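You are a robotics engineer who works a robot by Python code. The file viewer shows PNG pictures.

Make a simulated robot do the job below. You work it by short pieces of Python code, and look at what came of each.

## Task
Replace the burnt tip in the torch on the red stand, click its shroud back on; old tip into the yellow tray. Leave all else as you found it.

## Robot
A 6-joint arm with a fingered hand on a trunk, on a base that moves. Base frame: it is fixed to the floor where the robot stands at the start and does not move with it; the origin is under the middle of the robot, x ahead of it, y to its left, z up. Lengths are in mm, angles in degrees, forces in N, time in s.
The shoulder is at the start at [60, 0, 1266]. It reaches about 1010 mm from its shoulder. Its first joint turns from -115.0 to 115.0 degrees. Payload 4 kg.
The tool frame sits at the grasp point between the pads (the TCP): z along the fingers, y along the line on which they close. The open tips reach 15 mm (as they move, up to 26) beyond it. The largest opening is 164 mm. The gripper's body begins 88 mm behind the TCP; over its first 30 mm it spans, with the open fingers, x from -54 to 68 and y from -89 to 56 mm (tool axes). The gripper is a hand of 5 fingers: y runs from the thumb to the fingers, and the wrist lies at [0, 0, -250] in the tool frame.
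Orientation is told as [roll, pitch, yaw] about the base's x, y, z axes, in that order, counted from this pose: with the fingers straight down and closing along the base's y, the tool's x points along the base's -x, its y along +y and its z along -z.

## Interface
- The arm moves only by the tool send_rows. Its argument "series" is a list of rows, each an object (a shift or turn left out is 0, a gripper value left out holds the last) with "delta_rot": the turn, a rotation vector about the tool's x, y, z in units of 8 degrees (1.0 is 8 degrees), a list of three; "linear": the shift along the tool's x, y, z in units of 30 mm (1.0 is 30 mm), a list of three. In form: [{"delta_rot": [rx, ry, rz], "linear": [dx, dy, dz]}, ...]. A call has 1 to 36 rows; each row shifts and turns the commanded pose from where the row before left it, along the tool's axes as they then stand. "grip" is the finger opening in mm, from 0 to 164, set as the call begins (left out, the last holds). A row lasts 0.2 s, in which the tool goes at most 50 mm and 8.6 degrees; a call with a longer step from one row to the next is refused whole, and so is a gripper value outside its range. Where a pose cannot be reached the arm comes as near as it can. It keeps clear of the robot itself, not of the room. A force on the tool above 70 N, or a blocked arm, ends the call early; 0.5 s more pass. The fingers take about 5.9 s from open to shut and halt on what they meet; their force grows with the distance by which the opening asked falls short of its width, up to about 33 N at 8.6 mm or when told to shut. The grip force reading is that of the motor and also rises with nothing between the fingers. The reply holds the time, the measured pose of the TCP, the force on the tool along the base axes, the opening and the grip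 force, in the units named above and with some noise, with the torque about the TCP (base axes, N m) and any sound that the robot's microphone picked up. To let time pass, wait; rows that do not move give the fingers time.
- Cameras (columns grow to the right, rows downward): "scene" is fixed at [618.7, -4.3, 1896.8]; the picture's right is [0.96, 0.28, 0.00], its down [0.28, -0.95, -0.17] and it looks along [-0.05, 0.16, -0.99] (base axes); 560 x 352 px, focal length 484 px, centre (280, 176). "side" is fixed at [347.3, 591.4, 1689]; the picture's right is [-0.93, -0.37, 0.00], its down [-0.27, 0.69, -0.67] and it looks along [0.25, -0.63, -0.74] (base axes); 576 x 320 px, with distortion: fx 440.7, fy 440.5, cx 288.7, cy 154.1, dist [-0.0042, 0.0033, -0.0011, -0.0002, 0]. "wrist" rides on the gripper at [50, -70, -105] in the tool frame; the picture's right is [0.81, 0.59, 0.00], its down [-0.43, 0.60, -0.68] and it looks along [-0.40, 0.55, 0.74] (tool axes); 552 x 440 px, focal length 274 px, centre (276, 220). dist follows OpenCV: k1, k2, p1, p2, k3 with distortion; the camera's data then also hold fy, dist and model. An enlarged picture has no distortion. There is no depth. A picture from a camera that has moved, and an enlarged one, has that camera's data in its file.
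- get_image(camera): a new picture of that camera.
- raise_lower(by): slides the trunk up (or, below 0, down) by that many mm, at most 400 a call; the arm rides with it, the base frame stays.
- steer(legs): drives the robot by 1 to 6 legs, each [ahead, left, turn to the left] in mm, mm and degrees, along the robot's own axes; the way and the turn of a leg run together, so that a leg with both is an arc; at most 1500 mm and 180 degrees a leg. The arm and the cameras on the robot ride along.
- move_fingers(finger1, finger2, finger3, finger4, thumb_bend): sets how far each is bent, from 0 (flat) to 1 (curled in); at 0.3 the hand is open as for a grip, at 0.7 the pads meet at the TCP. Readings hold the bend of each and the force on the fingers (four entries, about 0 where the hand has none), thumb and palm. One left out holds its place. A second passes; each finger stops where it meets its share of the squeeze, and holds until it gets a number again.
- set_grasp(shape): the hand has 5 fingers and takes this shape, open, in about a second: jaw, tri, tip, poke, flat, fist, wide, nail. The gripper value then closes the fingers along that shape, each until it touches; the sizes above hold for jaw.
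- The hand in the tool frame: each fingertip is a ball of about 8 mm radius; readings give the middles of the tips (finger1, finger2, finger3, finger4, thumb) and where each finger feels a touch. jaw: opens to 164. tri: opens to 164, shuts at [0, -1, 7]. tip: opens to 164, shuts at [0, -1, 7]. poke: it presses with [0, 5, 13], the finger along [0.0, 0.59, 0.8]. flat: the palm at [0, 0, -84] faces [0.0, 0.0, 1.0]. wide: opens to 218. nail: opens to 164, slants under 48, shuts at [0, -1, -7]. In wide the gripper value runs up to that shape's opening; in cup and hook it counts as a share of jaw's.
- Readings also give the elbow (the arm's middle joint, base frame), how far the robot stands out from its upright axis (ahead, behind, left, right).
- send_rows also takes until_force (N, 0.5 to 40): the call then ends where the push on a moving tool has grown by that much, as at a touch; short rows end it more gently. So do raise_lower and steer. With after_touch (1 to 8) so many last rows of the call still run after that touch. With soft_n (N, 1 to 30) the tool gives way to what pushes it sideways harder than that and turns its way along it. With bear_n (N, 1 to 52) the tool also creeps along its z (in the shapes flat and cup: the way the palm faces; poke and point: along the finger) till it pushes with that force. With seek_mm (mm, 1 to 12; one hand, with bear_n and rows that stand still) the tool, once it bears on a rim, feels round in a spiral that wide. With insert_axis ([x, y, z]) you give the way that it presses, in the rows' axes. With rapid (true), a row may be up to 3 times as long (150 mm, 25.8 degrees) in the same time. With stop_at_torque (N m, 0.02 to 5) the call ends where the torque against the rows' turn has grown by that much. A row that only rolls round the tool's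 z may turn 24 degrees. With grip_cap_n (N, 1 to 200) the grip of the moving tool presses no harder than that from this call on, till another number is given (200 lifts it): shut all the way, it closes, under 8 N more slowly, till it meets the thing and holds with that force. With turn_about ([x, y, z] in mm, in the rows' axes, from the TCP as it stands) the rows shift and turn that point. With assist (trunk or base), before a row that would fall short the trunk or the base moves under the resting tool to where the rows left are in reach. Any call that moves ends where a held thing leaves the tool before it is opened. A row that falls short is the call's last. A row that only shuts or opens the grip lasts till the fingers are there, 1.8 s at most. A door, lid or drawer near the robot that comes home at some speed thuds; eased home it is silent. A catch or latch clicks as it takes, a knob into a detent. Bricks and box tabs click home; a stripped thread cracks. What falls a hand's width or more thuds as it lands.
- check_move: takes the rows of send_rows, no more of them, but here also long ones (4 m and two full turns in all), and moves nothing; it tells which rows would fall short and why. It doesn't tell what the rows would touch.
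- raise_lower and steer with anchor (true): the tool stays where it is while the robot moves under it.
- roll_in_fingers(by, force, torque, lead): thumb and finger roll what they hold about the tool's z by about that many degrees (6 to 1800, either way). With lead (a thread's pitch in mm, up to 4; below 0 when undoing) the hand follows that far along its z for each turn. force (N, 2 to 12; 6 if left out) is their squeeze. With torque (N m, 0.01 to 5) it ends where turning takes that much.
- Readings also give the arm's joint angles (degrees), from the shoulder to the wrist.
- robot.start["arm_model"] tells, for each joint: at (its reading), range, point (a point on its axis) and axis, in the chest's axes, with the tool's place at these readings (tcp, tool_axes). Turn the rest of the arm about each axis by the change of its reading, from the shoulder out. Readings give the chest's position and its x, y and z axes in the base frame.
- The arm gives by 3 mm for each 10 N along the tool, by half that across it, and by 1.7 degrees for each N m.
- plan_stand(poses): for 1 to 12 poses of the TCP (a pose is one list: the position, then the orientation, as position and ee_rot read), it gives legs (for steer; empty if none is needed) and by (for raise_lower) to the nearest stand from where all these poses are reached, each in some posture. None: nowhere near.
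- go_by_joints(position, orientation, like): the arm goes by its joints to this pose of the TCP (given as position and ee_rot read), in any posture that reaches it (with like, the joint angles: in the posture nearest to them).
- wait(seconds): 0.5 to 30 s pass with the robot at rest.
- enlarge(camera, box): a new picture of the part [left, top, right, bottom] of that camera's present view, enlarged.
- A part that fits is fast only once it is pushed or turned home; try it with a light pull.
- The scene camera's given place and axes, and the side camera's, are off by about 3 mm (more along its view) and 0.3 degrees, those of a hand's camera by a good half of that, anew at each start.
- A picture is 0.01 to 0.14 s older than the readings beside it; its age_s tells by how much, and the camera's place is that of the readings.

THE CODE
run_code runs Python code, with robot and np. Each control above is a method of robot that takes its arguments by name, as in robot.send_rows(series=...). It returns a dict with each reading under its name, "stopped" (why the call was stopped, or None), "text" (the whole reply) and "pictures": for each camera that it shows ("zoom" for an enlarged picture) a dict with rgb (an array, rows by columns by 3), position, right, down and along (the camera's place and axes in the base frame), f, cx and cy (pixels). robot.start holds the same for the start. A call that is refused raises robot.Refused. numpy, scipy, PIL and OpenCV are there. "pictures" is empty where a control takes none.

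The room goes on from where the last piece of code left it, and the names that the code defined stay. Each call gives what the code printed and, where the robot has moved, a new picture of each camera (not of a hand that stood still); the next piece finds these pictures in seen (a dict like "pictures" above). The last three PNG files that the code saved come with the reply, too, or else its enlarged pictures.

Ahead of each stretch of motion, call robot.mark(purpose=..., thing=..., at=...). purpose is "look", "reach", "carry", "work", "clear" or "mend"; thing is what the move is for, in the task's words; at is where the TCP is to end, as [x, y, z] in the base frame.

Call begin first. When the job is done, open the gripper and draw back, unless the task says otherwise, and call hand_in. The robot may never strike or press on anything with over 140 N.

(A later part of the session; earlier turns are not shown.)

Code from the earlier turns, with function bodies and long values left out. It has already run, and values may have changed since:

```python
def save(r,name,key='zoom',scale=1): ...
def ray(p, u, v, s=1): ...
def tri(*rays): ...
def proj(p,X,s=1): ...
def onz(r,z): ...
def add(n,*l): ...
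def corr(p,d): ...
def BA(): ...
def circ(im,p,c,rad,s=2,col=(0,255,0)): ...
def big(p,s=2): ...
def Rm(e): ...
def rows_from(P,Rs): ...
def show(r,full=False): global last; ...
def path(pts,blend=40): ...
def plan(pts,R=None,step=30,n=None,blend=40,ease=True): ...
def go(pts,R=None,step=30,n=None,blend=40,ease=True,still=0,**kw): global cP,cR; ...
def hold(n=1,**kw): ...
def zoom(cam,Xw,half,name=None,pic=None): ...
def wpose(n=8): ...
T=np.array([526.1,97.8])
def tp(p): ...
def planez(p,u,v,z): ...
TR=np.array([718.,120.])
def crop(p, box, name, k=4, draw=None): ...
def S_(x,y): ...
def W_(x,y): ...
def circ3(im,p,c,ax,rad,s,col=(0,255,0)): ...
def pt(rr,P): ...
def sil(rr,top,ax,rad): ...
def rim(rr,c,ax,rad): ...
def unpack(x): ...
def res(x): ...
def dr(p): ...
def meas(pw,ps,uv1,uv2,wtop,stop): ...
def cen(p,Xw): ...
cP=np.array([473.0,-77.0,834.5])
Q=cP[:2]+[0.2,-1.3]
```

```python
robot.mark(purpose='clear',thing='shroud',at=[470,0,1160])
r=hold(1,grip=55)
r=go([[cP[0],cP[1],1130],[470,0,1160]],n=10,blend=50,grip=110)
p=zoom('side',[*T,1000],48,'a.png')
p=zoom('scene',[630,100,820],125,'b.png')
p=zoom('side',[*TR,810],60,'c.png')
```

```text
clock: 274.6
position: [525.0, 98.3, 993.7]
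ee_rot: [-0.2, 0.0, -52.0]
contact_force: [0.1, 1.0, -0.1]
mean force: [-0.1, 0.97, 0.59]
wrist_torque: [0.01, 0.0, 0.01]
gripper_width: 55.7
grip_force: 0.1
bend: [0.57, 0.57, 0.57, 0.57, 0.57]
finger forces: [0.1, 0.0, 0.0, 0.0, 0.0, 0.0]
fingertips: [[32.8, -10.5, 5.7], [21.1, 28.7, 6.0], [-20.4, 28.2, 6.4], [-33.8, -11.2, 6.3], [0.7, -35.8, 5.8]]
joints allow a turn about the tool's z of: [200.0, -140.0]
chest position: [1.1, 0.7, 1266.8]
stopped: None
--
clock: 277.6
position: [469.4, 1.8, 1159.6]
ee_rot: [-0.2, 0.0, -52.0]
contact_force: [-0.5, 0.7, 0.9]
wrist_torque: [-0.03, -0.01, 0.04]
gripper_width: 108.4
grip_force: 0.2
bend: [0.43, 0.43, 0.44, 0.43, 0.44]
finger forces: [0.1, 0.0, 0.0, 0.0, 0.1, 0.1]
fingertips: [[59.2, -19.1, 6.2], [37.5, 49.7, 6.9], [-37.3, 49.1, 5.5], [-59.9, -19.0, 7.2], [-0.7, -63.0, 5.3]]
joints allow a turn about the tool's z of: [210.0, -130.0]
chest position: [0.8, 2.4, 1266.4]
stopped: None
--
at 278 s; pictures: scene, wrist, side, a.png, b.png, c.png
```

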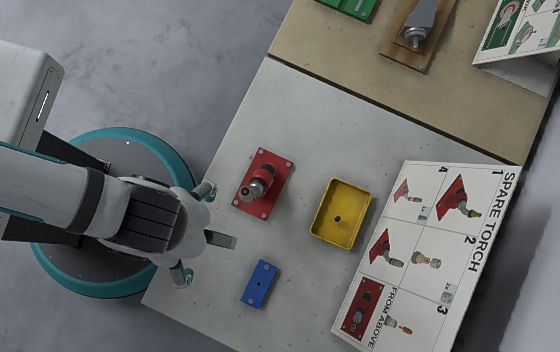

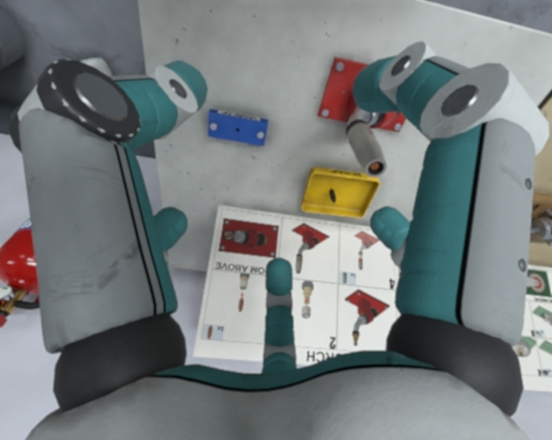

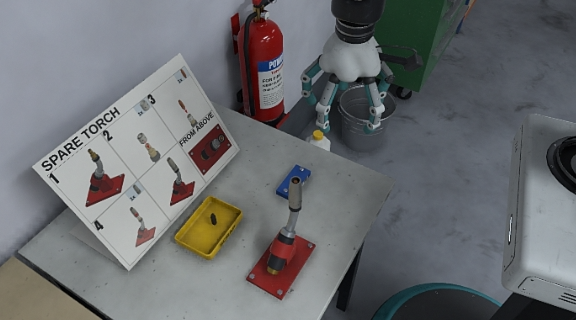

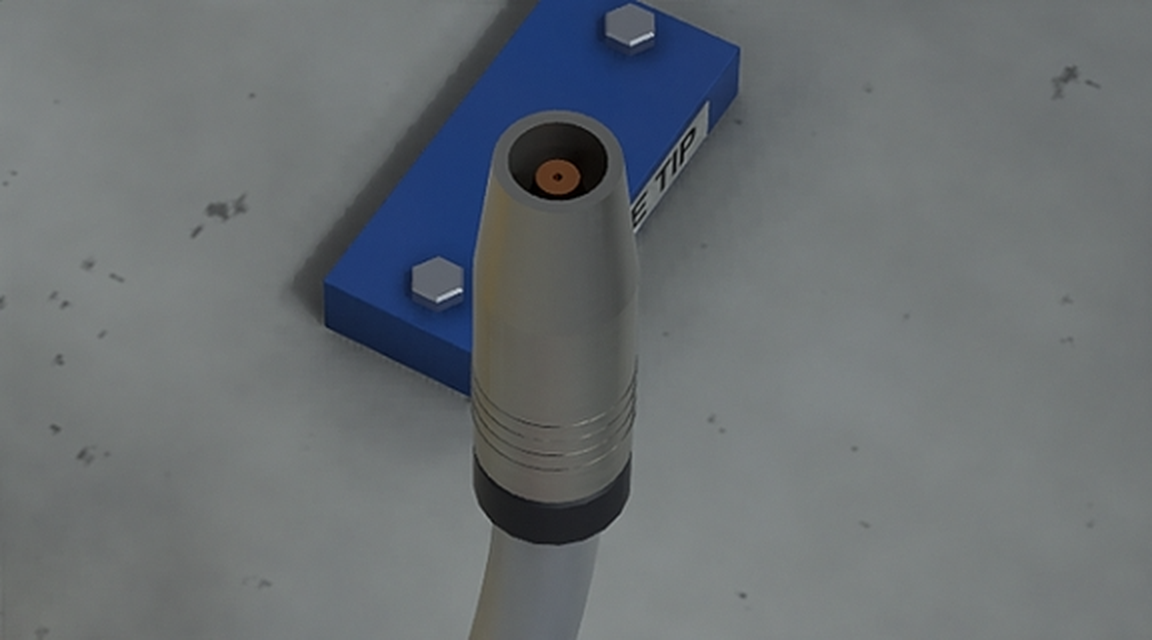

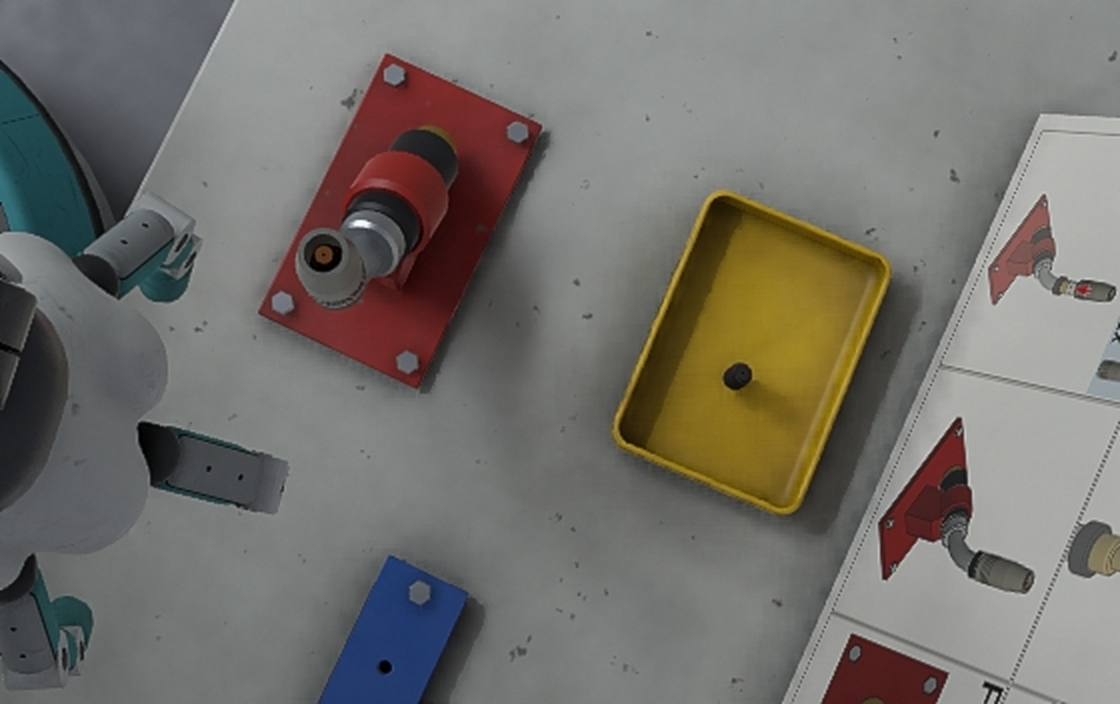

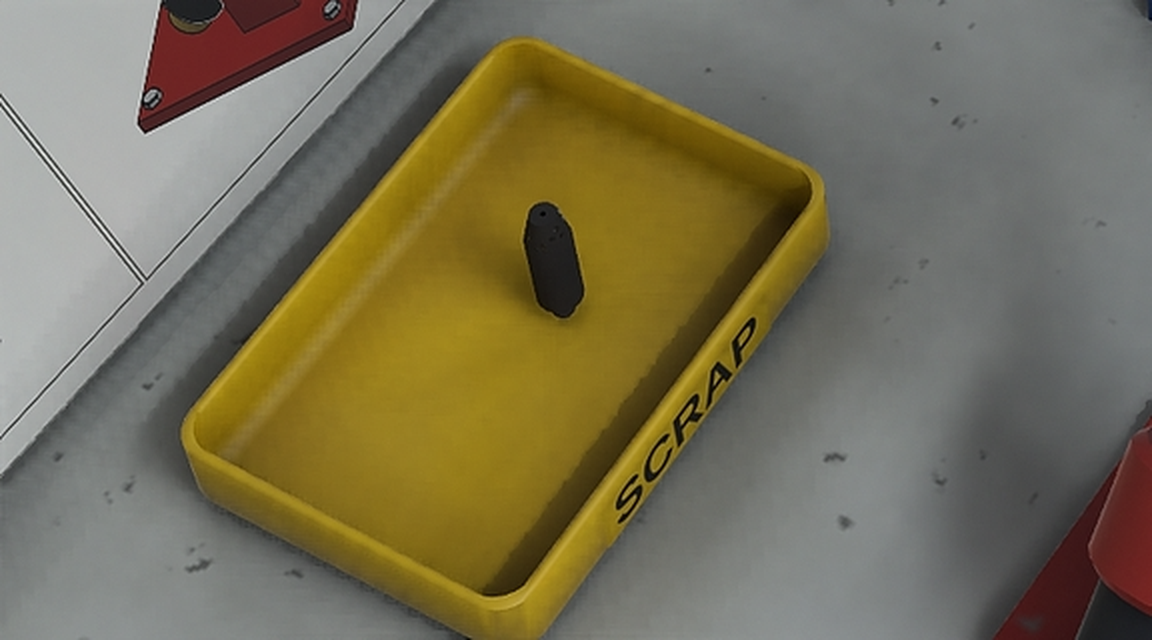

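Request:
hand_in()

```text
Handed in.
```

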